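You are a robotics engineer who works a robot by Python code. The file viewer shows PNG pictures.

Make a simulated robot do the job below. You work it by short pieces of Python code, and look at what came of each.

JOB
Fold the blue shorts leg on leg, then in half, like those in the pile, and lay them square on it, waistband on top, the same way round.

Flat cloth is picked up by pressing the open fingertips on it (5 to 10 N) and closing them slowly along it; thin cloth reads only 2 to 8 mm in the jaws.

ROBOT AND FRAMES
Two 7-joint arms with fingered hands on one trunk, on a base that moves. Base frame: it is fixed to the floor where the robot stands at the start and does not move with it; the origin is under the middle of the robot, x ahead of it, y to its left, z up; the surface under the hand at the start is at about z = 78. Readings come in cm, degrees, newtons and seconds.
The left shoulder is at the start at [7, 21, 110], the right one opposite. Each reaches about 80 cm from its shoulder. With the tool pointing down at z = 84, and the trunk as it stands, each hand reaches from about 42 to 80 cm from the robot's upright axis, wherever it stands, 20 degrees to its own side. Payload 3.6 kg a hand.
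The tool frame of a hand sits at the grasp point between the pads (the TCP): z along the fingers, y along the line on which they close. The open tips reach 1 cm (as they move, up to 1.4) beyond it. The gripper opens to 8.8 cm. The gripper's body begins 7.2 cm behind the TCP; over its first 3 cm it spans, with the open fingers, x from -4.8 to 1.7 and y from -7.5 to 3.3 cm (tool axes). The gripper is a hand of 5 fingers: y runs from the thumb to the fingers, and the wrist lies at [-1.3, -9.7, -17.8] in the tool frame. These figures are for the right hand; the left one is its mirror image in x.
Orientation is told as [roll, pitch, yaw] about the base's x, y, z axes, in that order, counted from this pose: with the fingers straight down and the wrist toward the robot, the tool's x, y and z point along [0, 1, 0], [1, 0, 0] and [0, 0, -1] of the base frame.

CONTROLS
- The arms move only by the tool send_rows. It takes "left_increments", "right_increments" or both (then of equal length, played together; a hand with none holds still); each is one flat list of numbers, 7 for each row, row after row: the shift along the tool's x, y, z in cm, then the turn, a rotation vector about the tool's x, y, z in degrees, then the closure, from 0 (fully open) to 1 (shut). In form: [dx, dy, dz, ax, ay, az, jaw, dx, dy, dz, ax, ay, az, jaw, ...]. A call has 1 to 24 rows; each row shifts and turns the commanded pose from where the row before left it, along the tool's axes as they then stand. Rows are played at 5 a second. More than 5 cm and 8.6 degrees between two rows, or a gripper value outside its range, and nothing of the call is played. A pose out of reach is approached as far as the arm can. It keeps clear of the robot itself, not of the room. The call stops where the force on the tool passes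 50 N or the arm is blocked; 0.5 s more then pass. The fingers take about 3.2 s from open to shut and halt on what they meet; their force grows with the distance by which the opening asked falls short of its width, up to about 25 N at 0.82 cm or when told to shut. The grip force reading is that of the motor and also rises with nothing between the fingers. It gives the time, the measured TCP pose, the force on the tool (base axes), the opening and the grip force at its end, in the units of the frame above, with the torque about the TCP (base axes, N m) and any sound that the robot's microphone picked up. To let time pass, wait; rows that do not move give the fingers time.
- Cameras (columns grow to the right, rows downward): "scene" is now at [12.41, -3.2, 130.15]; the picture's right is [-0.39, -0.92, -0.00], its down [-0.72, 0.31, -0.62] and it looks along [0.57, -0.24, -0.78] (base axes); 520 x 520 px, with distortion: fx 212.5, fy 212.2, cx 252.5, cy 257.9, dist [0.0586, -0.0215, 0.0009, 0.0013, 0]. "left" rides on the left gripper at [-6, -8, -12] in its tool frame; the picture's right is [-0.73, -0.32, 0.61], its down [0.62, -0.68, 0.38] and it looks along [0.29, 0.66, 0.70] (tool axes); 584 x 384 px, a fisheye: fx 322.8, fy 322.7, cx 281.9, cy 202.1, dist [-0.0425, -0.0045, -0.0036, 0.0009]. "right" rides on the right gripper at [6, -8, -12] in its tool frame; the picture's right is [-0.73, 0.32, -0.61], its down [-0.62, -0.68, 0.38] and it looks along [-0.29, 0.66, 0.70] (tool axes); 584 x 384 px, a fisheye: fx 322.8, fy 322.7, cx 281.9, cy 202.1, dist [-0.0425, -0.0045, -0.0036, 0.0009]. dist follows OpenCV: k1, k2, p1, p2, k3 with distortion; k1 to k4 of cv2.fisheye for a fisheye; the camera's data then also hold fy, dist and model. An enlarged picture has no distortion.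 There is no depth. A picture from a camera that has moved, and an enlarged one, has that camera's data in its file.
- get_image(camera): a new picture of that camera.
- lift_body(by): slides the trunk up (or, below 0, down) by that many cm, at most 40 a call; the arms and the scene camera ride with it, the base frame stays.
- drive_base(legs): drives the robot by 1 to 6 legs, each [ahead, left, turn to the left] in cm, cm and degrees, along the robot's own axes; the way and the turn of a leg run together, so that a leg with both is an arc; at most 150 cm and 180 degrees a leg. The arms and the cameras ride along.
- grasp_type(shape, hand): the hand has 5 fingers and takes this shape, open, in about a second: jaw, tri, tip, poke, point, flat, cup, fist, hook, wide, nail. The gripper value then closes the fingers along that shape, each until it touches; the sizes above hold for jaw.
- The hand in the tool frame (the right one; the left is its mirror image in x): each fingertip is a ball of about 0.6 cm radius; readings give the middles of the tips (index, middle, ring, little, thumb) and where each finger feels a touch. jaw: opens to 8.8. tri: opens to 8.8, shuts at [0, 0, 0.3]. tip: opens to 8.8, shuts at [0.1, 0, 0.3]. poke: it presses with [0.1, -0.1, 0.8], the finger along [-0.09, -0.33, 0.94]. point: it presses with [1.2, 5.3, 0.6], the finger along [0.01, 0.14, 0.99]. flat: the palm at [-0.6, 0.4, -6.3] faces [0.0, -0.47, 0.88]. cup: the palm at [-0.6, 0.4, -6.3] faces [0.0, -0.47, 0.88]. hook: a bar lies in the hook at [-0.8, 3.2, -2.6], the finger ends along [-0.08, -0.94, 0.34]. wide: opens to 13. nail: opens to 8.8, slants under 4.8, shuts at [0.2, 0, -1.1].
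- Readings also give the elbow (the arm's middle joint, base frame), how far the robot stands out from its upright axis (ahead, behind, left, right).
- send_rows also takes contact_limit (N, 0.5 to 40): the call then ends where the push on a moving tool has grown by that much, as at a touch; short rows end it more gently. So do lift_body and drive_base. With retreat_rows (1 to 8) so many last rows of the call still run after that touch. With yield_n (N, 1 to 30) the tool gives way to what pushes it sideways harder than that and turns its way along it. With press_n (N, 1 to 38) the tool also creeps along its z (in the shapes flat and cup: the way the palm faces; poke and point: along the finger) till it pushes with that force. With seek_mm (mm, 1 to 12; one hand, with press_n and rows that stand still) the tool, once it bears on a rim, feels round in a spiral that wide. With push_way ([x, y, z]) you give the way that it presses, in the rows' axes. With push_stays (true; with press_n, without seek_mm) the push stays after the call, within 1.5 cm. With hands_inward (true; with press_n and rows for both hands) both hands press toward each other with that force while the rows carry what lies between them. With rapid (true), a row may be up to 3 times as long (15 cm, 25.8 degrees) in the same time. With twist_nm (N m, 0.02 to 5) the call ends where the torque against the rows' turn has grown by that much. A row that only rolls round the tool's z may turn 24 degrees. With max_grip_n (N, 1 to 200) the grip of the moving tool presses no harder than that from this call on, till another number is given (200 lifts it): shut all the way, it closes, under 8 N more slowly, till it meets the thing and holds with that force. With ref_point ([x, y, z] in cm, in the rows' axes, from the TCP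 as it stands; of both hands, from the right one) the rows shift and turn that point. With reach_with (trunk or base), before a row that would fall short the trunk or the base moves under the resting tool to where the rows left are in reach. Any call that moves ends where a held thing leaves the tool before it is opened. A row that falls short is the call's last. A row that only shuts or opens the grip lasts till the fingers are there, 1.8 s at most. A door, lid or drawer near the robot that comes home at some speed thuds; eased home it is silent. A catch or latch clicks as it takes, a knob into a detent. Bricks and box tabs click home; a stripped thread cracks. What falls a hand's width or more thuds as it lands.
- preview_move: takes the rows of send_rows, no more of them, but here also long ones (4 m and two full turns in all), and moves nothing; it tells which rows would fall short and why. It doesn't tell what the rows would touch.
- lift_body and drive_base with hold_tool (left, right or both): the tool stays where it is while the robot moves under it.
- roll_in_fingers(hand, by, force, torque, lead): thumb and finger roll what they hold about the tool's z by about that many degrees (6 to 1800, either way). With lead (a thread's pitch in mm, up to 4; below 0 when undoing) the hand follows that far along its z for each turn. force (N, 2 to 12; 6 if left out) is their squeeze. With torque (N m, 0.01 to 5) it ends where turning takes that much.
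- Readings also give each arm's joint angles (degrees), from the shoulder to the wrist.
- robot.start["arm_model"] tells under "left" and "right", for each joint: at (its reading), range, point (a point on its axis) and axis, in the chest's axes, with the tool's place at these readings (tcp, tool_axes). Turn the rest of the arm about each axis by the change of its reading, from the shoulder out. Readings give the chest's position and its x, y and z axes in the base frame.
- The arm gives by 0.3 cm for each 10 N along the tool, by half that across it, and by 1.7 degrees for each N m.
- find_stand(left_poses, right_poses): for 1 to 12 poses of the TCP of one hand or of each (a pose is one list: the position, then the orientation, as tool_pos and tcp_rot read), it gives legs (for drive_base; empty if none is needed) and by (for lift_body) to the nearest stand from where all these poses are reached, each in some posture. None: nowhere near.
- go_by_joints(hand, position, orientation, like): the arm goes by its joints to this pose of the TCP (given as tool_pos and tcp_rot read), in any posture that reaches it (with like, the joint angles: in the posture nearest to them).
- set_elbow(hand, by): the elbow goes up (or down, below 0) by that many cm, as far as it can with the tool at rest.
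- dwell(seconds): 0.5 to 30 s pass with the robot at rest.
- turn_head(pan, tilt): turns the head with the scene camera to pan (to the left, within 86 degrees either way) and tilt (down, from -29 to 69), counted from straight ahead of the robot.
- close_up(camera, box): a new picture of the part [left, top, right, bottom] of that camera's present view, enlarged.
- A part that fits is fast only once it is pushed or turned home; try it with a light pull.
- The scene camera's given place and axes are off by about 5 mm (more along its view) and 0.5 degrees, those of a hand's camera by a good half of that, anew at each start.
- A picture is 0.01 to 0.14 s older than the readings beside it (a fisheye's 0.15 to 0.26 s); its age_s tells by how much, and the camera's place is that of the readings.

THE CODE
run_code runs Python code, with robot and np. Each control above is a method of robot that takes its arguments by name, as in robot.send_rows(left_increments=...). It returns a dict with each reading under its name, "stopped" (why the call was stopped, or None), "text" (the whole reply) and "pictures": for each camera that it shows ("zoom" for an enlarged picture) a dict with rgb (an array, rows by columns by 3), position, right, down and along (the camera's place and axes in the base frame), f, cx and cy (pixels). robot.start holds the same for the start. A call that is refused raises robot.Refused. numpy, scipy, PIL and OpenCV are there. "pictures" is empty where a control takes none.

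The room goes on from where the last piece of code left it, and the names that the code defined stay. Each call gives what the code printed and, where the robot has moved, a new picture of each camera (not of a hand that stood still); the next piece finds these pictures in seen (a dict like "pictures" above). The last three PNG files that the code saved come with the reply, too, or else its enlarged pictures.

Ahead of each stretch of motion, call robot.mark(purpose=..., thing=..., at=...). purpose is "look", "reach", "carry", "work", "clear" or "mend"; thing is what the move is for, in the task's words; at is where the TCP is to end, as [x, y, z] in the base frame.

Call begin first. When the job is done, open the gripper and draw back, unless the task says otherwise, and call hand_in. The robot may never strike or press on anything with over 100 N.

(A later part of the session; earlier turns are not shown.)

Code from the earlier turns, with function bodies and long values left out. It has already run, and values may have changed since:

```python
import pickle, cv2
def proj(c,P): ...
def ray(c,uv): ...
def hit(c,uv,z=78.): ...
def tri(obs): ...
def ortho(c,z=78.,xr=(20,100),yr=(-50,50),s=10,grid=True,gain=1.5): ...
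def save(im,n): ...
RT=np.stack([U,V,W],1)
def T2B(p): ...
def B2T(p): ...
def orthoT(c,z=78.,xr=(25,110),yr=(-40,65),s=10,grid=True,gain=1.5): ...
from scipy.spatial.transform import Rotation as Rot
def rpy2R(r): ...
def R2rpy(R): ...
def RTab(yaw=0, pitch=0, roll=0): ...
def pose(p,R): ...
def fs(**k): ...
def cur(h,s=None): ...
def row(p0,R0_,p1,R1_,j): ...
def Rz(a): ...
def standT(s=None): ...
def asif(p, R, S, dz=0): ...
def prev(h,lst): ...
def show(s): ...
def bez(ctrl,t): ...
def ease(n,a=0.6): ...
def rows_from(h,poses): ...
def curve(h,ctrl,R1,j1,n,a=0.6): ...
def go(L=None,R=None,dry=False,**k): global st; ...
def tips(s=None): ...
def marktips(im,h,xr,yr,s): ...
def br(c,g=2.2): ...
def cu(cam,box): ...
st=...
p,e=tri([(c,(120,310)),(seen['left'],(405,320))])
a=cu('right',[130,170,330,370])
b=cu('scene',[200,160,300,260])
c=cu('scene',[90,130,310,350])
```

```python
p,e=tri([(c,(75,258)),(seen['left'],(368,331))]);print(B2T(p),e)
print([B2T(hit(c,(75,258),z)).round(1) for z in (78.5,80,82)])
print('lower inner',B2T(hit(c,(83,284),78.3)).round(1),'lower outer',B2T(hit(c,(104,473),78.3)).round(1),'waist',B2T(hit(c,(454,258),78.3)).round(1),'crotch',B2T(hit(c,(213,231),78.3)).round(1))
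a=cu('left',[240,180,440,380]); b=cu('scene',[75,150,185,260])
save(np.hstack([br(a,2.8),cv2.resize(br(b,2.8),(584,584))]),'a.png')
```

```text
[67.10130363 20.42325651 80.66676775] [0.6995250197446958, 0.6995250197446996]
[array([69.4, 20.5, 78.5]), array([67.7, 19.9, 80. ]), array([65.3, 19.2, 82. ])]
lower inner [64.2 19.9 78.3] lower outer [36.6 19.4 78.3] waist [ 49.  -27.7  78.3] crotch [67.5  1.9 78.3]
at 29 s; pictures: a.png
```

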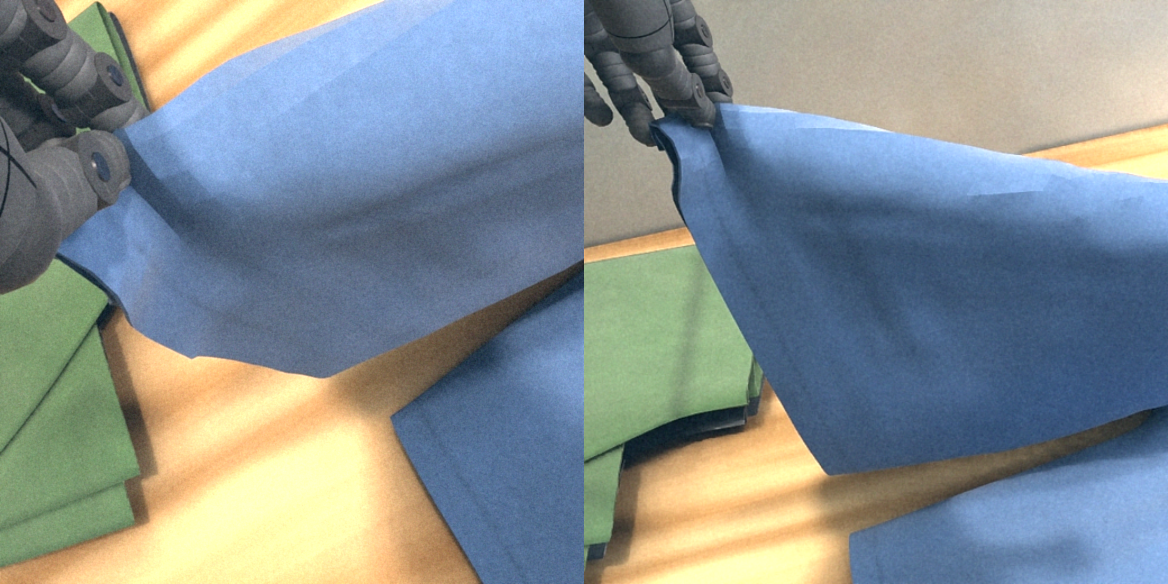

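```python
robot.mark(purpose='work',thing='fold the blue shorts leg on leg',at=[float(a) for a in T2B([43.2,16,81.3])])
n=20
pl=np.array([[66.4,15.5,103.0],[63.2,15.5,102.5],[60.5,15.6,100.0],[43.2,16.0,81.5]])
pr=np.array([[63.4,-24.5,89.15],[63.4,-24.5,89.1],[63.0,-24.5,88.6],[56.3,-24.4,81.5]])
s=np.r_[0,np.cumsum(np.linalg.norm(np.diff(pl,axis=0),axis=1))]; s/=s[-1]
def ip(P,s,t): return np.array([np.interp(t,s,P[:,k]) for k in range(3)])
go(L=[(ip(pl,s,t),RTab(),1) for t in ease(n)],R=[(ip(pr,s,t),RTab(),1) for t in ease(n)])
c=cu('scene',[100,170,310,380])
save(br(c,2.2),'c.png')
save(orthoT(c,z=78.5,xr=(28,80),yr=(-40,35),s=13,gain=2),'b.png')
```

```text
t 33.3 stopped None stand [-4.7  3.7 -0.1] chest z 109.86
left T [43.31 15.88 81.46] rpyT [-0.3 -0.1 -0. ] F [-0.1, 0.2, -0.4] open 0.26 grip 25.1 elbowT [ 28.   42.2 113.8] q [102.8, 39.1, -126.5, 124.5, 39.8, -64.0, 104.8]
right T [ 56.31 -24.4   81.57] rpyT [0.2 0.2 0.3] F [0.4, 0.9, 0.3] open 0.36 grip 24.5 elbowT [ 25.7 -36.3 117.4] q [-66.1, 139.2, 32.4, 92.2, 62.9, -26.1, 73.6]
at 33 s; pictures: scene, right, left, c.png, b.png
```

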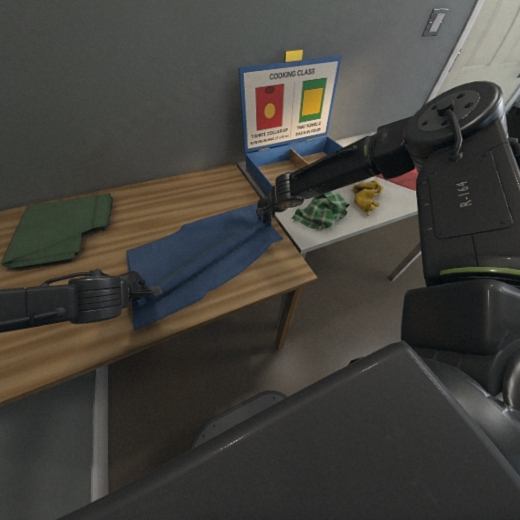

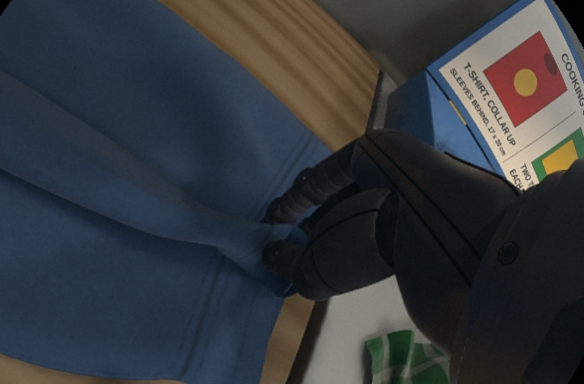

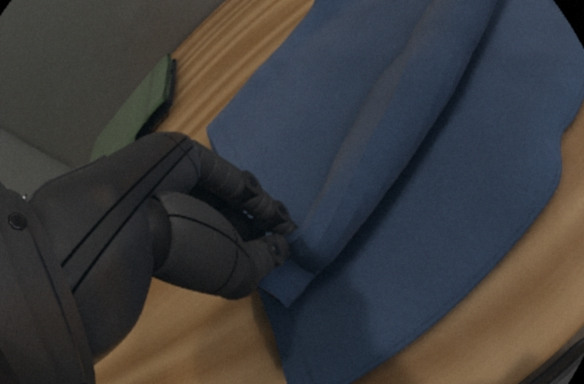

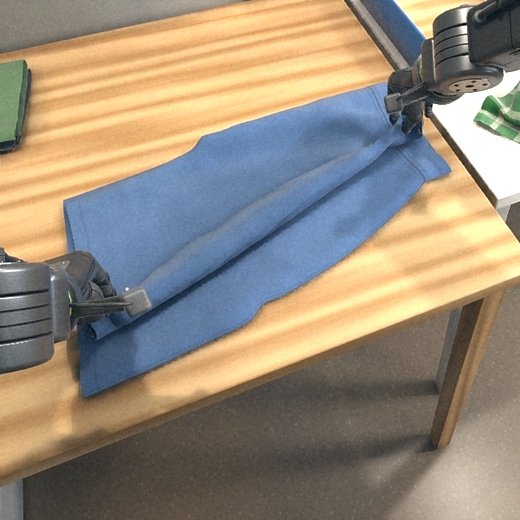

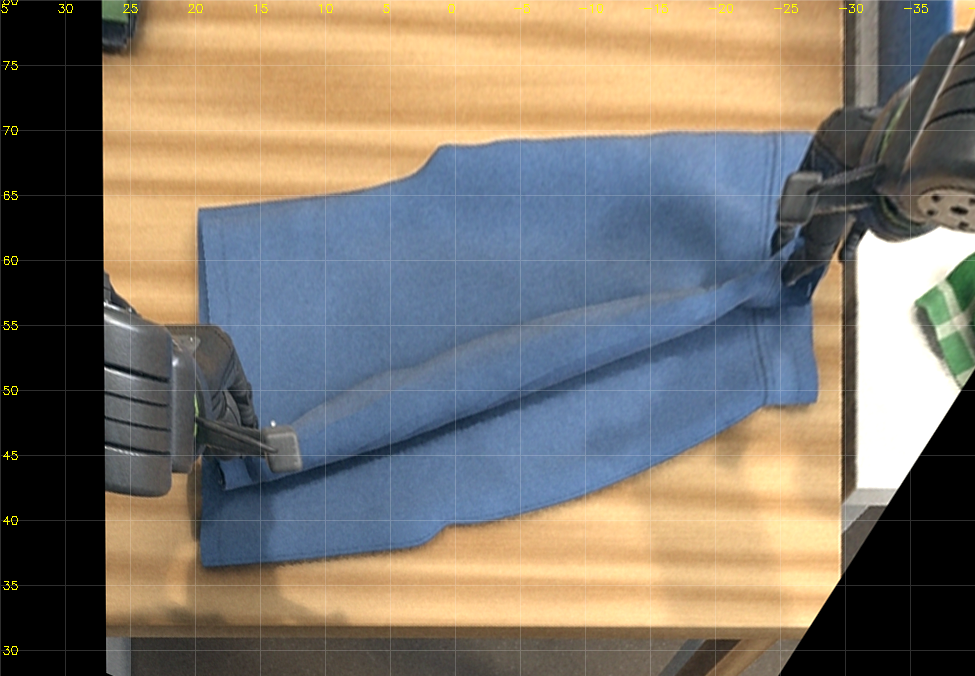

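```python
for pit in (20,15,10,5,0):
    r=go(L=curve('left',[[40.8,16.2,81.3]],RTab(0,pit),1,6),R=curve('right',[[54.2,-24.3,81.3]],RTab(0,20),1,6))
    if r: break
c=cu('scene',[100,170,310,380])
save(br(c,2.2),'c.png')
save(orthoT(c,z=78.5,xr=(28,80),yr=(-40,35),s=13,gain=2),'b.png')
save(np.hstack([br(robot.get_image(camera='left')['pictures']['left'],2.5),br(robot.get_image(camera='right')['pictures']['right'],2.5)]),'a.png')
```

```text
t 35.0 stopped None stand [-4.7  3.7 -0.1] chest z 109.9
left T [40.84 16.2  81.27] rpyT [  0.  -19.9   0.1] F [-0.7, -2.6, -0.7] open 0.26 grip 25.0 elbowT [ 30.5  36.9 116.1] q [107.5, 26.6, -146.6, 135.5, 11.1, -81.3, 137.9]
right T [ 54.17 -24.3   81.27] rpyT [ -0.3 -20.1  -0.2] F [0.2, 0.7, -0.1] open 0.34 grip 24.7 elbowT [ 24.2 -38.4 116.6] q [-66.1, 134.6, 25.6, 108.0, 0.8, -41.0, 128.3]
at 35 s; pictures: scene, right, left, c.png, b.png, a.png
```

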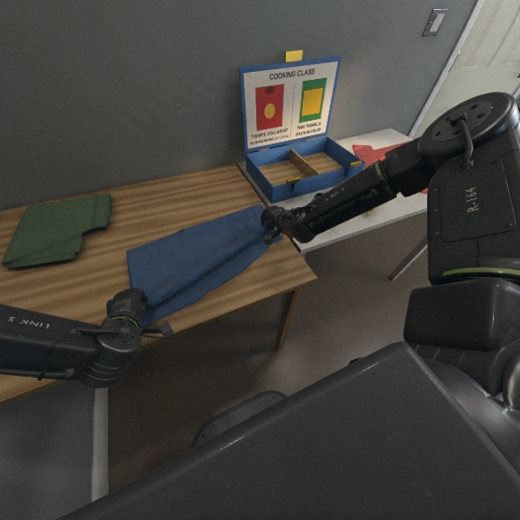

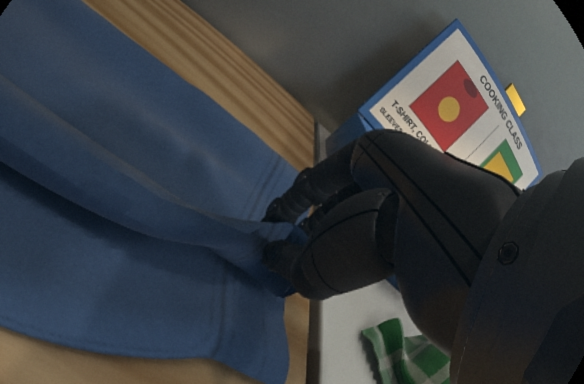

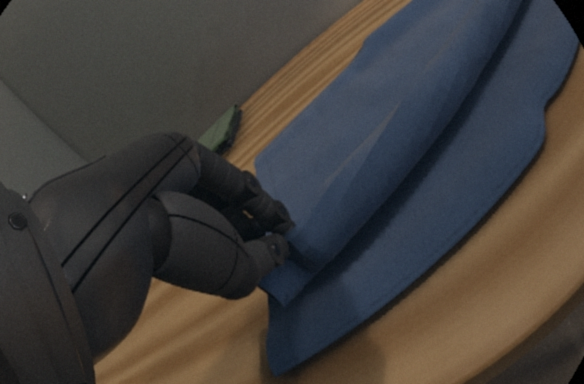

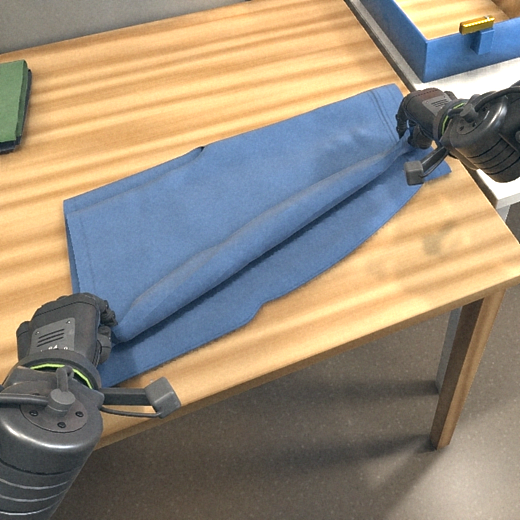

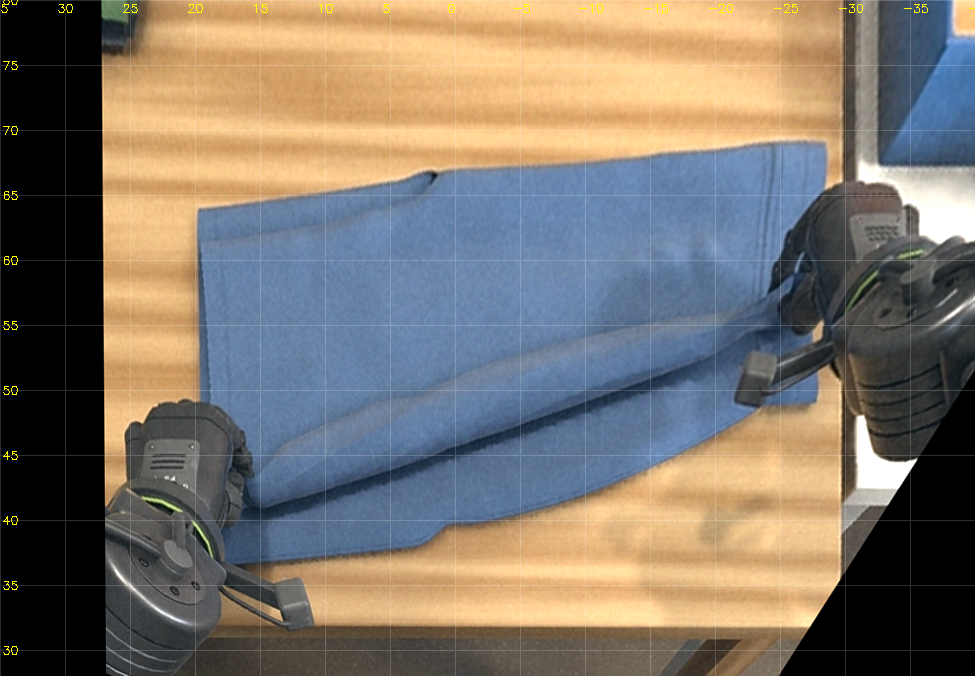

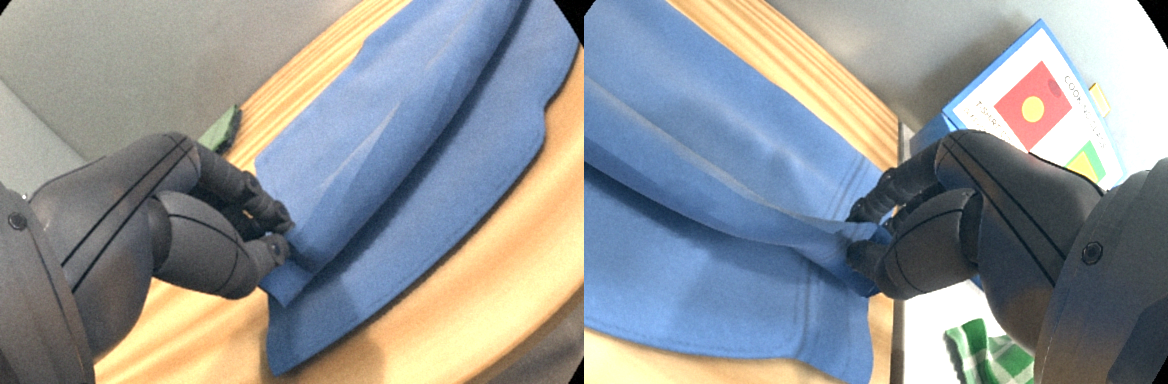

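```python
robot.mark(purpose='work',thing='unroll the side seam of the blue shorts',at=[float(a) for a in T2B([38.5,16.2,81.3])])
go(L=curve('left',[[38.8,16.2,81.2]],RTab(0,5),0.5,9,a=0),R=curve('right',[[52.2,-24.3,81.2]],RTab(0,5),0.5,9,a=0))
def look(box=(100,170,310,380),xr=(28,80),yr=(-40,35),z=78.5,s=13):
    global c
    c=cu('scene',list(box))
    save(br(c,2.2),'c.png')
    save(orthoT(c,z=z,xr=xr,yr=yr,s=s,gain=2),'b.png')
    save(np.hstack([br(robot.get_image(camera='left')['pictures']['left'],2.5),br(robot.get_image(camera='right')['pictures']['right'],2.5)]),'a.png')
look()
```

```text
t 37.6 stopped None stand [-4.7  3.7 -0.1] chest z 109.87
left T [38.74 16.19 81.19] rpyT [ 0.1 -4.9  0.1] F [0.3, 0.2, 0.0] open 4.32 grip 0.1 elbowT [ 28.7  40.1 116.6] q [109.5, 33.8, -139.1, 135.6, 28.5, -69.3, 123.8]
right T [ 52.21 -24.3   81.28] rpyT [ 0.1 -5.2 -0.1] F [0.0, 0.1, -0.2] open 4.29 grip 0.1 elbowT [ 24.8 -35.8 120.6] q [-57.9, 141.3, 18.4, 106.2, 26.9, -26.7, 114.8]
at 38 s; pictures: scene, right, left, c.png, b.png, a.png
```

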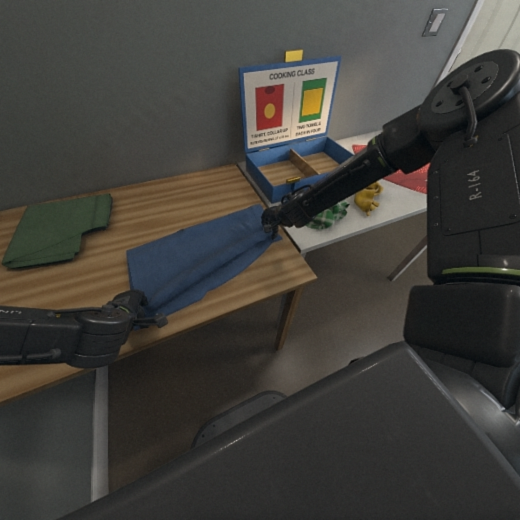

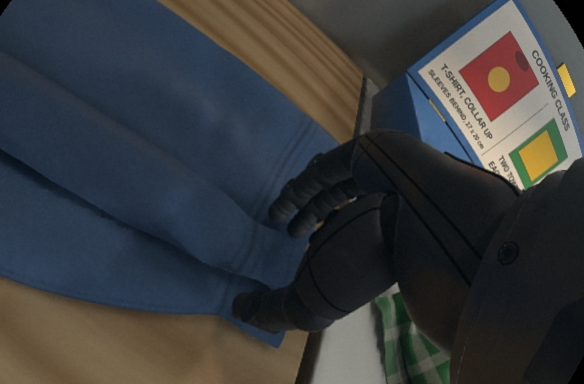

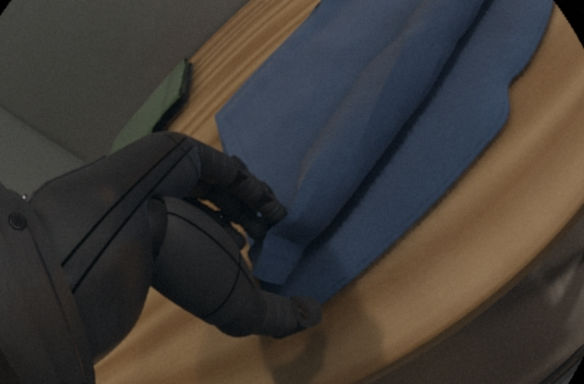

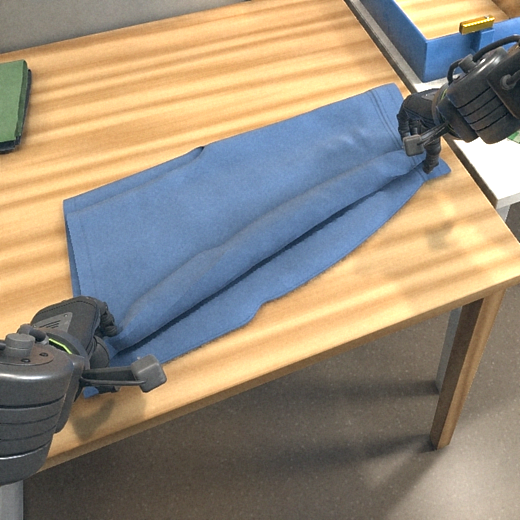

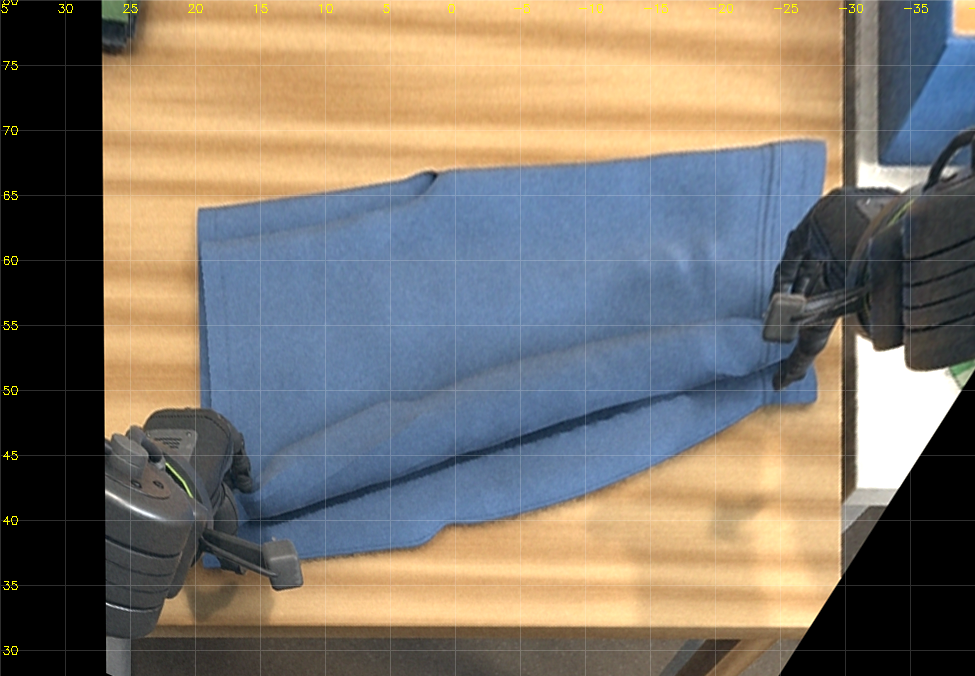

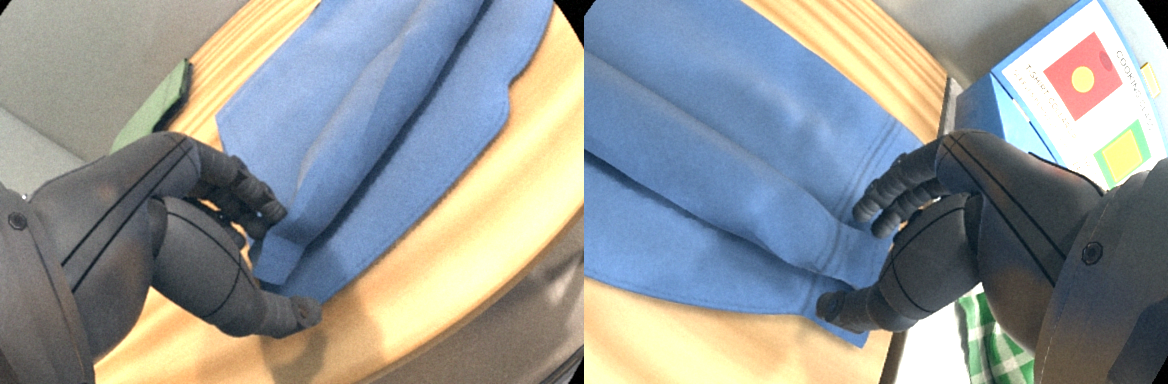

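```python
tips()
a=cu('left',[220,150,380,310]); b=cu('right',[180,160,340,320])
save(np.hstack([br(a,3),br(b,3)]),'a.png')
a2=cu('left',[280,0,500,220]); b2=cu('right',[0,40,240,280])
save(np.hstack([br(a2,3),br(b2,3)]),'b.png')
a3=cu('scene',[135,245,225,335]); b3=cu('scene',[205,195,295,285])
save(np.hstack([br(a3,2.6),br(b3,2.6)]),'c.png')
```

```text
left tips tool [[-0.51, 2.75, 0.24], [0.87, 2.72, 0.31], [2.28, 2.76, -0.04], [3.64, 3.04, -1.04], [-0.09, -2.93, 0.31]] 
   T [[41.5, 15.68, 81.18], [41.47, 17.06, 81.11], [41.48, 18.47, 81.47], [41.67, 19.83, 82.49], [35.85, 16.09, 80.63]] {}
right tips tool [[0.56, 2.83, 0.32], [-0.9, 2.84, 0.41], [-2.33, 2.8, -0.02], [-3.56, 2.98, -1.07], [0.05, -2.93, 0.26]] 
   T [[55.06, -23.75, 81.22], [55.07, -25.21, 81.13], [54.99, -26.64, 81.55], [55.07, -27.87, 82.61], [49.31, -24.25, 80.76]] {}
at 38 s; pictures: a.png, b.png, c.png
```

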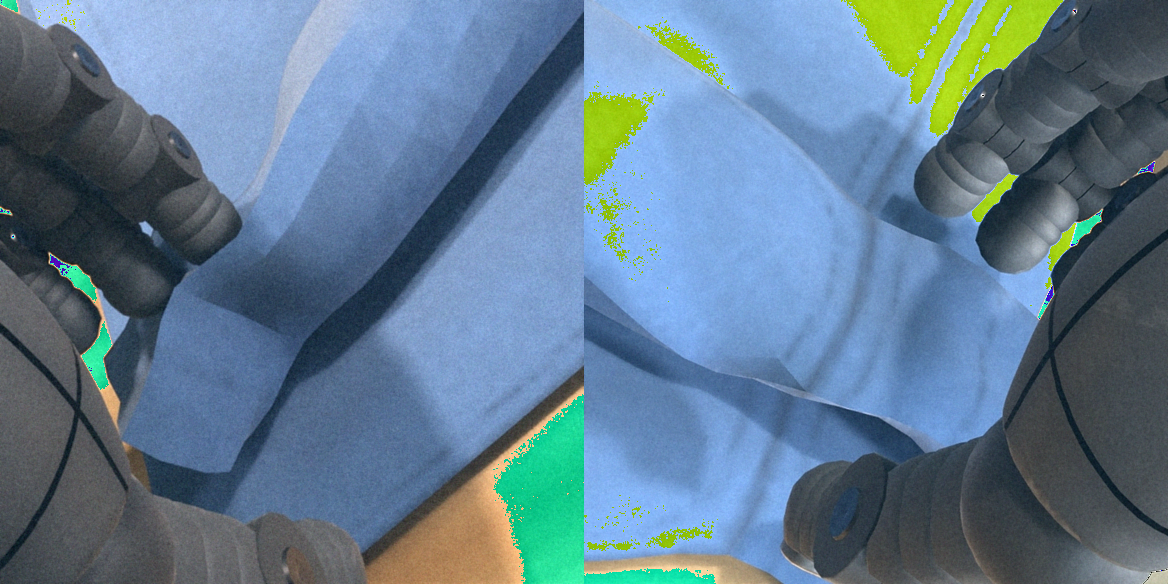

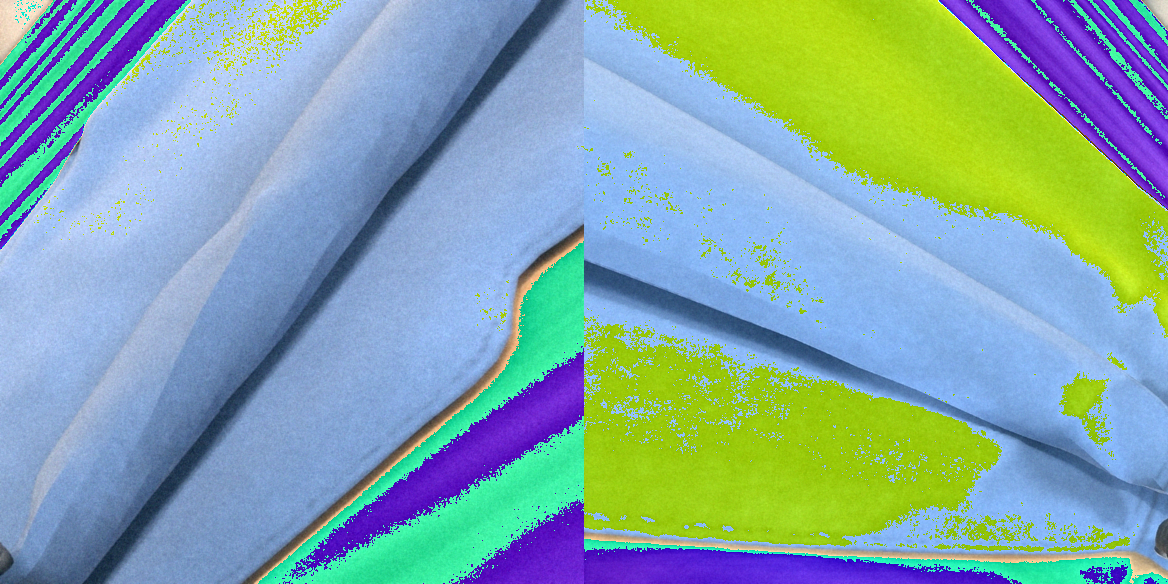

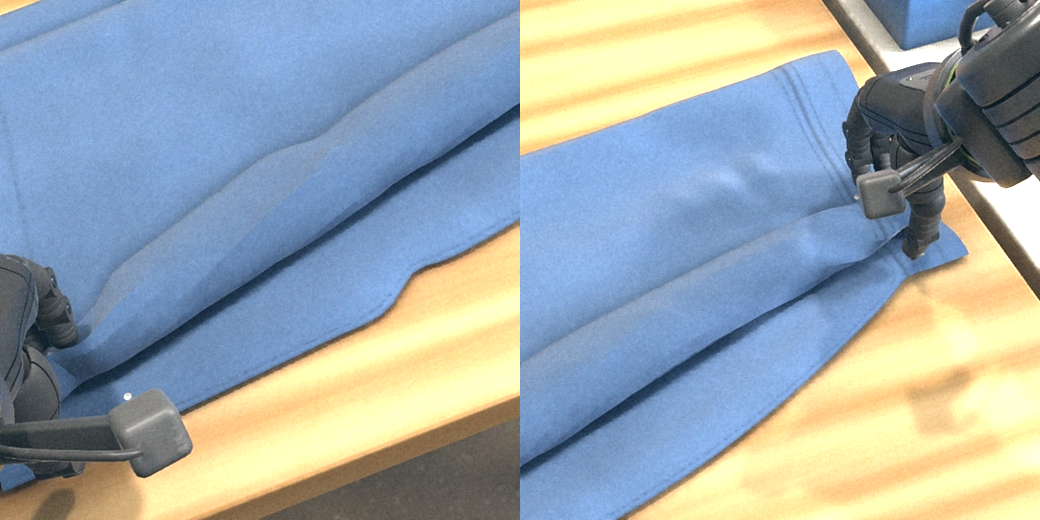

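```python
def br(c,g=2.2): return np.clip(c['rgb'].astype(float)*g,0,255).astype(np.uint8)
MID={'left':np.array([0.87,5.0,0.31]),'right':np.array([-0.95,5.06,0.3])}
def tcp_for(h,tip,R,off=None): return np.array(tip,float)-B2T(R@(MID[h] if off is None else off))
RS=RTab(14,-20)
tl=tcp_for('left',[50.3,9.5,79.55],RS); tr=tcp_for('right',[57.2,-12.5,79.55],RS)
print(tl,tr)
robot.mark(purpose='mend',thing='rolled side seam of the blue shorts',at=[float(a) for a in T2B(tl)])
L=curve('left',[[39,16,87],tl+[0.5,0.5,6],tl],RS,0,14); R=curve('right',[[52.5,-24,87],tr+[0.5,-0.5,6],tr],RS,0,14)
# dry run with the sweep appended
d=np.array([-0.97,-0.24,0])
L2=[(tl+d*s+[0,0,z],RS,0) for s,z in ((4,0),(8,0.5),(12,2))]; R2=[(tr+d*s+[0,0,z],RS,0) for s,z in ((4,0),(8,0.5),(12,2))]
go(L=L+L2,R=R+R2,dry=True)
```

```text
[46.05445019  7.54483169 81.55140543] [ 52.45612695 -12.70369745  81.56252971]
PREVIEW right hand would fall short: row 11, 12, 13, 14 (row 11: joint 1, 2 at its end (1 is at the shoulder); short by 1.3 cm and 2.0 degrees; another posture of the arm reaches the last pose; with reach_with the robot looks for a place from which the rows are in reach)
left fingertips at the last pose, as now bent (base frame): [[36.5, -7.4, 82.3], [36.7, -6.0, 82.3], [36.9, -4.6, 82.6], [37.6, -3.4, 83.4], [31.3, -6.4, 84.2]]
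right fingertips at the last pose, as now bent (base frame): [[36.1, -27.6, 82.3], [36.0, -29.0, 82.2], [36.0, -30.4, 82.6], [36.4, -31.8, 83.4], [30.8, -27.7, 84.2]]
at 38 s; pictures: scene
```

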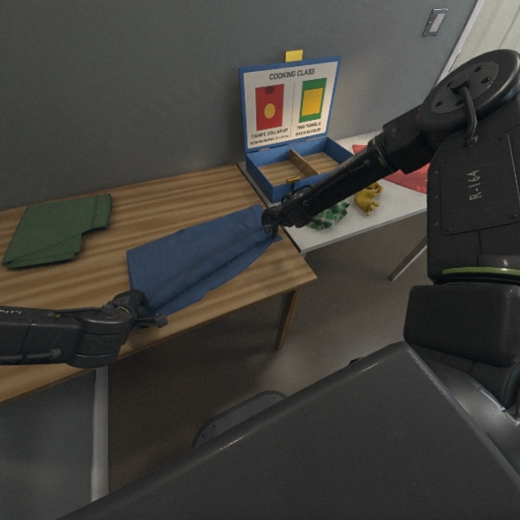

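```python
for pit,v,yaw in ((-20,-15,14),(-17,-14,14),(-15,-13,14),(-20,-13,25),(-15,-15,20),(-20,-13,0)):
    RSr=RTab(yaw,pit); tr=tcp_for('right',[57.2+(-12.5-v)*0.15,v,79.55],RSr)
    R=curve('right',[[52.5,-24,87],tr+[0.5,-0.5,6],tr],RSr,0,14)
    R2=[(tr+d*s+[0,0,z],RSr,0) for s,z in ((4,0),(8,0.5),(12,2))]
    print(pit,v,yaw,robot.preview_move(right_increments=rows_from('right',R+R2))['text'].split('\n')[0][:200])
```

```text
-20 -15 14 right hand would fall short: row 11, 12, 13, 14 (row 11: joint 1, 2 at its end (1 is at the shoulder); short by 0.4 cm and 1.0 degrees; another posture of the arm reaches the last pose; with reach_wit
-17 -14 14 right hand would fall short: row 12, 13, 14 (row 12: joint 1, 2 at its end (1 is at the shoulder); short by 1.2 cm and 2.0 degrees; another posture of the arm reaches the last pose; with reach_with th
-15 -13 14 right hand would fall short: row 11, 12, 13, 14 (row 11: joint 1, 2 at its end (1 is at the shoulder); short by 0.4 cm and 1.0 degrees; another posture of the arm reaches the last pose; with reach_wit
-20 -13 25 right hand would fall short: row 11, 12, 13, 14 (row 11: joint 1, 2 at its end (1 is at the shoulder); short by 0.7 cm and 2.0 degrees; another posture of the arm reaches the last pose; with reach_wit
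-15 -15 20 right hand would fall short: row 13, 14 (row 13: joint 1, 2 at its end (1 is at the shoulder); short by 0.9 cm and 2.0 degrees; another posture of the arm reaches the last pose; with reach_with the ro
-20 -13 0 right hand would fall short: row 10, 11, 12, 13, 14 (row 10: joint 1, 2 at its end (1 is at the shoulder); short by 0.8 cm and 1.0 degrees; another posture of the arm reaches the last pose; with reach
at 38 s; pictures: scene
```

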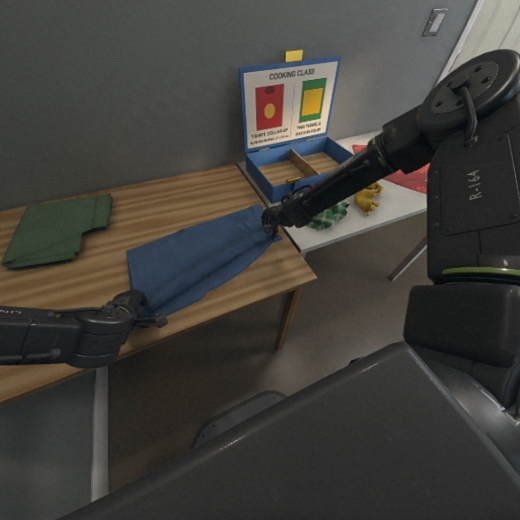

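```python
from scipy.optimize import least_squares
AM=robot.start['arm_model']
def fk(h,q):
    m=AM[h]; R=np.eye(3); t=np.zeros(3); pts=[]
    for i in range(7):
        p=np.array(m['point'][i]); a=np.array(m['axis'][i]); a=a/np.linalg.norm(a)
        pts.append(R@p+t)
        Ri=Rot.from_rotvec(a*np.radians(q[i]-m['at'][i])).as_matrix()
        t=t+R@(p-Ri@p); R=R@Ri
    return R@np.array(m['tcp'])+t, R@np.array(m['tool_axes']).T, pts
for h in('left','right'):
    p,R,pts=fk(h,st[h+'_joint angles']); C=np.array(st['chest axes']).T
    print(C@p+st['chest position'],st[h+'_tool_pos'],R2rpy(C@R).round(1),st[h+'_tcp_rot'],(C@pts[3]+st['chest position']).round(1),st[h+'_elbow'])
def rx(a,ang):
    a=a/np.linalg.norm(a); K=np.array([[0,-a[2],a[1]],[a[2],0,-a[0]],[-a[1],a[0],0]]); return np.eye(3)+np.sin(ang)*K+(1-np.cos(ang))*K@K
def ik_all(h,pT,Rb,S,zc=110,seeds=14,rng=np.random.default_rng(0),q0=None):
    Q=Rz(-S[2]); p=Q@(np.array(pT,float)-[S[0],S[1],zc]); R=Q@RT.T@Rb
    lo,hi=np.array(AM[h]['range']).T; mid=(lo+hi)/2; out=[]
    def f(q):
        a,B,_=fk(h,q); m=np.minimum(q-lo,hi-q)
        return np.r_[a-p,Rot.from_matrix(B@R.T).as_rotvec()*30,0.002*np.maximum(0,30-m)]
    for k in range(seeds):
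        s=np.clip(q0,lo+1,hi-1) if (q0 is not None and k==0) else lo+(hi-lo)*rng.uniform(.1,.9,7)
        r=least_squares(f,s,bounds=(lo,hi),max_nfev=60)
        if np.linalg.norm(r.fun[:6])<0.15:
            q=r.x; m=np.minimum(q-lo,hi-q).min(); el=Rz(S[2])@fk(h,q)[2][3]+[S[0],S[1],zc]
            if not any(np.abs(q-o[1]).max()<25 for o in out): out.append((round(m),q.round(0),el.round(0)))
    return sorted(out,key=lambda o:-o[0])
import time;t0=time.time()
for S,zc in (((30,20,45),110),((30,20,45),120),((30,20,30),120),((28,22,60),120)):
    print(S,zc)
    for h,u in(('left',72),('right',92)):
        for p,R in (([u,47,83],RTab(90)),):
            print('  ',h,[(m,q.tolist(),e.tolist()) for m,q,e in ik_all(h,p,R,S,zc,seeds=8)[:3]])
print(time.time()-t0)
```

```text
[41.79129419  2.99255008 81.29223274] [41.89, 2.84, 81.19] [ -0.   -5.  -18.6] [0.1, -4.9, -18.7] [ 40.3  28.8 116.6] [40.1, 28.7, 116.6]
[ 41.44561528 -39.67493842  81.40769351] [41.59, -39.83, 81.28] [  0.1  -5.2 -18.9] [0.1, -5.2, -18.9] [ 12.1 -41.9 120.6] [11.9, -41.9, 120.6]
(30, 20, 45) 110
   left [(1, [106.0, -22.0, -128.0, 72.0, 92.0, -80.0, 136.0], [49.0, 49.0, 116.0]), (1, [106.0, -22.0, -128.0, 72.0, -88.0, 80.0, -44.0], [49.0, 49.0, 116.0])]
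   right [(30, [73.0, 46.0, -79.0, 70.0, 97.0, -51.0, -29.0], [80.0, 12.0, 104.0]), (20, [65.0, 45.0, -65.0, 70.0, -92.0, 57.0, 152.0], [79.0, 12.0, 101.0]), (17, [57.0, 41.0, -49.0, 70.0, 79.0, -64.0, -29.0], [78.0, 12.0, 98.0])]
(30, 20, 45) 120
   left [(0, [86.0, -23.0, -129.0, 61.0, 76.0, -81.0, 136.0], [49.0, 49.0, 116.0]), (0, [86.0, -23.0, -129.0, 61.0, -104.0, 81.0, -44.0], [49.0, 49.0, 116.0])]
   right [(40, [77.0, 40.0, -107.0, 59.0, 124.0, -32.0, -46.0], [79.0, 15.0, 114.0]), (31, [58.0, 39.0, -68.0, 59.0, -88.0, 47.0, 141.0], [78.0, 14.0, 108.0]), (13, [86.0, -10.0, 128.0, 59.0, 114.0, 62.0, 69.0], [69.0, 34.0, 116.0])]
(30, 20, 30) 120
   left [(2, [93.0, -6.0, -133.0, 80.0, 80.0, -79.0, 151.0], [54.0, 52.0, 120.0])]
   right [(16, [74.0, 4.0, -111.0, 18.0, -37.0, 47.0, 113.0], [72.0, 20.0, 111.0]), (16, [72.0, 5.0, -93.0, 18.0, 123.0, -49.0, -64.0], [71.0, 20.0, 110.0]), (11, [75.0, -12.0, 119.0, 18.0, 104.0, 56.0, 96.0], [70.0, 23.0, 111.0])]
(28, 22, 60) 120
   left []
   right [(45, [54.0, 67.0, -77.0, 72.0, 109.0, -36.0, -42.0], [79.0, 14.0, 112.0]), (33, [45.0, 66.0, -62.0, 72.0, -78.0, 40.0, 139.0], [79.0, 14.0, 111.0]), (29, [28.0, 58.0, -31.0, 72.0, 86.0, -52.0, -39.0], [77.0, 14.0, 106.0])]
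2.5183231830596924
at 38 s; pictures: none, as the robot has not moved
```

```python
def nrm(a): a=np.array(a,float); return a/np.linalg.norm(a)
def sp1(w,u,v):
    u=u-w*(w@u); v=v-w*(w@v); return np.arctan2(w@np.cross(u,v),u@v)
def dec3(w1,w2,w3,R):
    u=w3; v=R@w3; c=w1@w2; al=(c*(w2@u)-w1@v)/(c*c-1); be=(c*(w1@v)-w2@u)/(c*c-1); x=np.cross(w1,w2)
    g2=(1-al*al-be*be-2*al*be*c)/(x@x)
    if g2<0: return []
    out=[]
    for sg in(1,-1):
        z=al*w1+be*w2+sg*np.sqrt(g2)*x; t2=sp1(w2,u,z); t1=sp1(w1,z,v)
        M=rx(w2,-t2)@rx(w1,-t1)@R; e=nrm(np.cross(w3,w2)); out.append(np.array([t1,t2,sp1(w3,e,M@e)]))
    return out
ARM={}
for h in AM:
    m=AM[h]; P=np.array(m['point']); A=np.array([nrm(a) for a in m['axis']]); Sh=P[1]; Wr=P[5]; TA=np.array(m['tool_axes']).T
    q4=np.linspace(2,144,143); W4=np.array([P[3]+rx(A[3],np.radians(a-m['at'][3]))@(Wr-P[3]) for a in q4]); D=np.linalg.norm(W4-Sh,axis=1)
    k=D.argmax()
    ARM[h]=dict(P=P,A=A,Sh=Sh,Wr=Wr,TA=TA,wt=TA.T@(Wr-m['tcp']),q4=q4[k:],D=D[k:],at=np.array(m['at']),lo=np.array(m['range'])[:,0],hi=np.array(m['range'])[:,1])
def ikfam(h,pT,Rb,S,zc=110,step=10):
    a=ARM[h]; Q=Rz(-S[2]); p=Q@(np.array(pT,float)-[S[0],S[1],zc]); R=Q@RT.T@Rb
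    w=p+R@a['wt']-a['Sh']; d=np.linalg.norm(w)
    if d>a['D'][0] or d<a['D'][-1]: return []
    q4=np.interp(d,a['D'][::-1],a['q4'][::-1]); R4=rx(a['A'][3],np.radians(q4-a['at'][3]))
    w0=a['P'][3]+R4@(a['Wr']-a['P'][3])-a['Sh']; ax=np.cross(w0,w); Ra=rx(ax,np.arctan2(np.linalg.norm(ax),w0@w)); out=[]
    for ps in range(0,360,step):
        Rs=rx(w,np.radians(ps))@Ra; el=Rz(S[2])@(a['Sh']+Rs@(a['P'][3]-a['Sh']))+[S[0],S[1],zc]
        sols=[]
        for s in dec3(*a['A'][:3],Rs):
            q=(np.degrees(s)+a['at'][:3]+180)%360-180
            if np.all(q>a['lo'][:3]) and np.all(q<a['hi'][:3]): sols.append(q)
        if not sols: continue
        for t in dec3(*a['A'][4:],(Rs@R4).T@R@a['TA'].T):
            qw=(np.degrees(t)+a['at'][4:]+180)%360-180
            for q in sols:
                qq=np.r_[q,q4,qw]; mg=np.minimum(qq-a['lo'],a['hi']-qq).min()
                if mg>0: out.append((mg,qq,el))
    return sorted(out,key=lambda o:-o[0])
def best(h,p,R,S,zc,cond=lambda o:True):
    o=[x for x in ikfam(h,p,R,S,zc) if cond(x)]
    return o[0] if o else (-1,np.zeros(7),np.zeros(3))
t0=time.time(); res=[]
okL=lambda o:o[2][1]<51 and o[2][2]>98 and o[1][2]<0 and o[1][5]<0
okR=lambda o:o[2][0]<90 and o[2][2]>98 and o[1][0]>0
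for ub in(28,32):
 for vb in(10,18,25):
  for hd in(10,25,40):
   for zc in(115,125):
    S=(ub,vb,hd); ms=[]
    for h,u,ok in(('left',73,okL),('right',92,okR)):
        for p,R in(([u,27,104],RTab(86,-15)),([u-1.5,49,83],RTab(86,-30))):
            ms.append(round(best(h,p,R,S,zc,ok)[0]))
    res.append((min(ms),S,zc,ms))
for r in sorted(res,reverse=True)[:12]: print(r)
print(time.time()-t0)
```

```text
(-1, (32, 25, 40), 125, [-1, -1, 20, 25])
(-1, (32, 25, 40), 115, [-1, -1, 13, 21])
(-1, (32, 25, 25), 125, [0, -1, 23, -1])
(-1, (32, 25, 25), 115, [-1, -1, 15, -1])
(-1, (32, 25, 10), 125, [9, -1, 25, -1])
(-1, (32, 25, 10), 115, [9, -1, 17, -1])
(-1, (32, 18, 40), 125, [-1, -1, 21, -1])
(-1, (32, 18, 40), 115, [-1, -1, 15, -1])
(-1, (32, 18, 25), 125, [9, -1, 26, -1])
(-1, (32, 18, 25), 115, [6, -1, 18, -1])
(-1, (32, 18, 10), 125, [12, -1, 23, -1])
(-1, (32, 18, 10), 115, [11, -1, 16, -1])
1.4863555431365967
at 38 s; pictures: none, as the robot has not moved
```

```python
t0=time.time()
okL=lambda o:o[2][1]<52 and o[2][2]>98 and o[1][2]<20
okR=lambda o:o[2][0]<90 and o[2][2]>97 and o[1][0]>0
res=[]
for ub in(30,34):
 for vb in(16,22,28):
  for hd in(15,25,35,45):
   for zc in(112,122):
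    S=(ub,vb,hd); line=[]
    for yaw in(86,70,55):
        bl=max((min(round(best('left',p,RTab(yaw,pit*k,rol),S,zc,okL)[0]) for p,k in(([73,27,104],0.5),([71.5,48,83],1))),pit,rol) for pit in(0,-20) for rol in(0,-15))
        line.append(bl)
    brr=max((min(round(best('right',p,RTab(80,pit*k,rol),S,zc,okR)[0]) for p,k in(([92,27,104],0.5),([91,47,83],1))),pit,rol) for pit in(0,-20) for rol in(0,-15))
    res.append((S,zc,line,brr))
for r in res:
    if r[3][0]>3 and max(l[0] for l in r[2])>3: print(r)
print(time.time()-t0)
print(B2T(RTab(90,0,-15)@np.array([0,0,1.])))
```

```text
((30, 16, 45), 112, [(-1, 0, 0), (-1, 0, 0), (5, 0, -15)], (20, 0, 0))
((34, 16, 45), 112, [(-1, 0, 0), (2, 0, -15), (4, -20, 0)], (16, 0, -15))
19.472715139389038
[ 2.58819045e-01 -6.36625226e-17 -9.65925826e-01]
at 38 s; pictures: none, as the robot has not moved
```

```python
t0=time.time()
okL=lambda o:o[2][1]<52 and o[2][2]>98
for S in((33,16,40),(33,20,35),(33,20,25),(33,24,20),(33,24,30),(33,12,45),(33,26,10)):
  for zc in(112,122,130):
    line=[]
    for yaw in(86,65,50,-50,-70,-90):
        bl=max((min(round(best('left',p,RTab(yaw,pit,rol),S,zc,okL)[0]) for p in([73,27,104],[71.5,46.5,83])),pit,rol) for pit in(0,-15) for rol in(0,-15*np.sign(yaw)))
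        line.append('%d(%d,%d)'%bl)
    brr=max((min(round(best('right',p,RTab(yw,pit,rol),S,zc,okR)[0]) for p in([92,27,104],[91,46,83])),yw,pit,rol) for pit in(0,-15) for rol in(0,-15) for yw in(86,70))
    print(S,zc,line,brr)
print(time.time()-t0)
```

```text
(33, 16, 40) 112 ['5(-15,-15)', '4(0,-15)', '5(0,0)', '-1(0,15)', '-1(0,15)', '-1(0,15)'] (27, 86, 0, -15)
(33, 16, 40) 122 ['0(-15,0)', '1(-15,0)', '0(-15,0)', '3(-15,15)', '-1(0,15)', '-1(0,15)'] (32, 86, 0, -15)
(33, 16, 40) 130 ['4(-15,-15)', '8(-15,-15)', '12(-15,-15)', '18(0,0)', '18(0,15)', '14(0,0)'] (40, 70, 0, 0)
(33, 20, 35) 112 ['-1(0,0)', '-1(0,0)', '3(0,0)', '-1(0,15)', '-1(0,15)', '-1(0,15)'] (28, 86, 0, -15)
(33, 20, 35) 122 ['-1(0,0)', '-1(0,0)', '-1(0,0)', '-1(0,15)', '-1(0,15)', '-1(0,15)'] (33, 86, 0, -15)
(33, 20, 35) 130 ['2(-15,-15)', '7(-15,-15)', '9(-15,-15)', '11(0,15)', '11(0,15)', '-1(0,15)'] (40, 70, 0, 0)
(33, 20, 25) 112 ['1(0,-15)', '2(0,0)', '-1(0,0)', '-1(0,15)', '-1(0,15)', '-1(0,15)'] (30, 86, 0, -15)
(33, 20, 25) 122 ['-1(0,0)', '-1(0,0)', '-1(0,0)', '-1(0,15)', '-1(0,15)', '-1(0,15)'] (35, 86, 0, -15)
(33, 20, 25) 130 ['3(-15,-15)', '7(-15,-15)', '7(0,-15)', '14(0,15)', '7(0,15)', '-1(0,15)'] (27, 86, 0, -15)
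(33, 24, 20) 112 ['-1(0,0)', '0(0,0)', '-1(0,0)', '-1(0,15)', '-1(0,15)', '-1(0,15)'] (31, 86, 0, -15)
(33, 24, 20) 122 ['-1(0,0)', '-1(0,0)', '-1(0,0)', '-1(0,15)', '-1(0,15)', '-1(0,15)'] (35, 86, 0, -15)
(33, 24, 20) 130 ['1(-15,-15)', '6(-15,-15)', '8(-15,-15)', '15(0,15)', '5(0,15)', '-1(0,15)'] (28, 86, 0, -15)
(33, 24, 30) 112 ['0(-15,-15)', '0(0,-15)', '1(0,0)', '-1(0,15)', '-1(0,15)', '-1(0,15)'] (28, 86, 0, -15)
(33, 24, 30) 122 ['-1(0,0)', '-1(0,0)', '-1(0,0)', '-1(0,15)', '-1(0,15)', '-1(0,15)'] (33, 86, 0, -15)
(33, 24, 30) 130 ['1(-15,-15)', '5(-15,-15)', '8(-15,-15)', '9(0,15)', '5(0,15)', '-1(0,15)'] (42, 70, 0, 0)
(33, 12, 45) 112 ['7(-15,-15)', '8(0,-15)', '8(-15,0)', '5(-15,0)', '6(-15,0)', '9(0,0)'] (25, 86, 0, -15)
(33, 12, 45) 122 ['5(-15,-15)', '5(0,-15)', '10(0,-15)', '19(0,15)', '16(-15,0)', '12(-15,0)'] (31, 86, 0, -15)
(33, 12, 45) 130 ['5(-15,-15)', '10(-15,-15)', '15(-15,-15)', '21(0,15)', '22(0,15)', '21(0,15)'] (39, 70, 0, 0)
(33, 26, 10) 112 ['-1(0,0)', '-1(0,0)', '-1(0,0)', '-1(0,15)', '-1(0,15)', '-1(0,15)'] (29, 86, 0, -15)
(33, 26, 10) 122 ['-1(0,0)', '-1(0,0)', '-1(0,0)', '-1(0,15)', '-1(0,15)', '-1(0,15)'] (24, 70, 0, -15)
(33, 26, 10) 130 ['3(-15,-15)', '5(0,-15)', '8(0,-15)', '12(0,15)', '4(0,15)', '-1(0,15)'] (12, 70, 0, -15)
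17.95196843147278
at 38 s; pictures: none, as the robot has not moved
```

```python
def pin(S,zc=110,d=56):
    out={}
    for h,sg in(('left',1),('right',-1)):
        a=ARM[h]; ps=[]
        for ang in(-5,45,90,135):
            dr=np.array([np.cos(np.radians(ang)),sg*np.sin(np.radians(ang)),0])
            w=Rz(S[2])@(a['Sh']+d*dr)+[S[0],S[1],zc]
            R=RTab(S[2]+sg*ang,35); p=w-B2T(R@a['wt'])
            ps.append(pose(p,R))
        out[h+'_poses']=ps
    return out
C=standT()
for du,dv,hd in((30,7.5,45),(37.5,7.5,45),(37.5,15,45),(45,15,45),(37.5,7.5,30),(37.5,0,45),(37.5,7.5,60),(37.5,15,0),(45,15,0),(7.5,-30,45),(15,-30,45),(15,-22.5,45),(22.5,-15,45)):
    S=(C[0]+du,C[1]+dv,hd); print(np.round(S,1),fs(**pin(S)))
```

```text
[25.3 11.2 45. ] legs: None by: None
[32.8 11.2 45. ] legs: None by: None
[32.8 18.7 45. ] legs: None by: None
[40.3 18.7 45. ] legs: None by: None
[32.8 11.2 30. ] legs: None by: None
[32.8  3.7 45. ] legs: None by: None
[32.8 11.2 60. ] legs: None by: None
[32.8 18.7  0. ] legs: [[37.5, 15.0, 0.0]] by: 0.0
[40.3 18.7  0. ] legs: None by: None
[  2.8 -26.3  45. ] legs: None by: None
[ 10.3 -26.3  45. ] legs: None by: None
[ 10.3 -18.8  45. ] legs: None by: None
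[ 17.8 -11.3  45. ] legs: None by: None
at 38 s; pictures: scene
```

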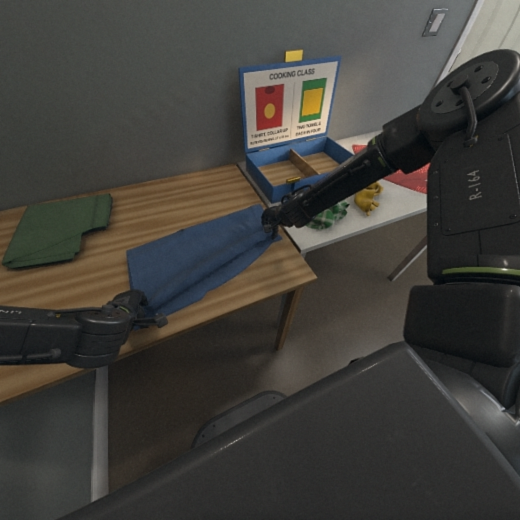

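```python
for hd in(15,30,45,60,90):
    S=(C[0]-15,C[1]-30,hd); print(np.round(S,1),fs(**pin(S)))
for hd in(30,60):
  for du,dv in((22.5,7.5),(30,7.5),(30,15),(37.5,15),(37.5,7.5),(30,22.5)):
    S=(C[0]+du,C[1]+dv,hd); print(np.round(S,1),fs(**pin(S)))
```

```text
[-19.7 -26.3  15. ] legs: [[-15.0, -30.0, 0.0], [0.0, 0.0, 15.0]] by: 0.0
[-19.7 -26.3  30. ] legs: [[-15.0, -30.0, 0.0], [0.0, 0.0, 30.0]] by: 0.0
[-19.7 -26.3  45. ] legs: None by: None
[-19.7 -26.3  60. ] legs: [[-15.0, -30.0, 0.0], [0.0, 0.0, 60.0]] by: 0.0
[-19.7 -26.3  90. ] legs: [[-15.0, -30.0, 0.0], [0.0, 0.0, 90.0]] by: 0.0
[17.8 11.2 30. ] legs: [[22.5, 7.5, 0.0], [0.0, 0.0, 30.0]] by: 0.0
[25.3 11.2 30. ] legs: [[30.0, 7.5, 0.0], [0.0, 0.0, 30.0]] by: 0.0
[25.3 18.7 30. ] legs: [[30.0, 15.0, 0.0], [0.0, 0.0, 30.0]] by: 0.0
[32.8 18.7 30. ] legs: None by: None
[32.8 11.2 30. ] legs: None by: None
[25.3 26.2 30. ] legs: [[30.0, 22.5, 0.0], [0.0, 0.0, 30.0]] by: 0.0
[17.8 11.2 60. ] legs: [[22.5, 7.5, 0.0], [0.0, 0.0, 60.0]] by: 0.0
[25.3 11.2 60. ] legs: None by: None
[25.3 18.7 60. ] legs: None by: None
[32.8 18.7 60. ] legs: None by: None
[32.8 11.2 60. ] legs: None by: None
[25.3 26.2 60. ] legs: None by: None
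at 38 s; pictures: scene
```

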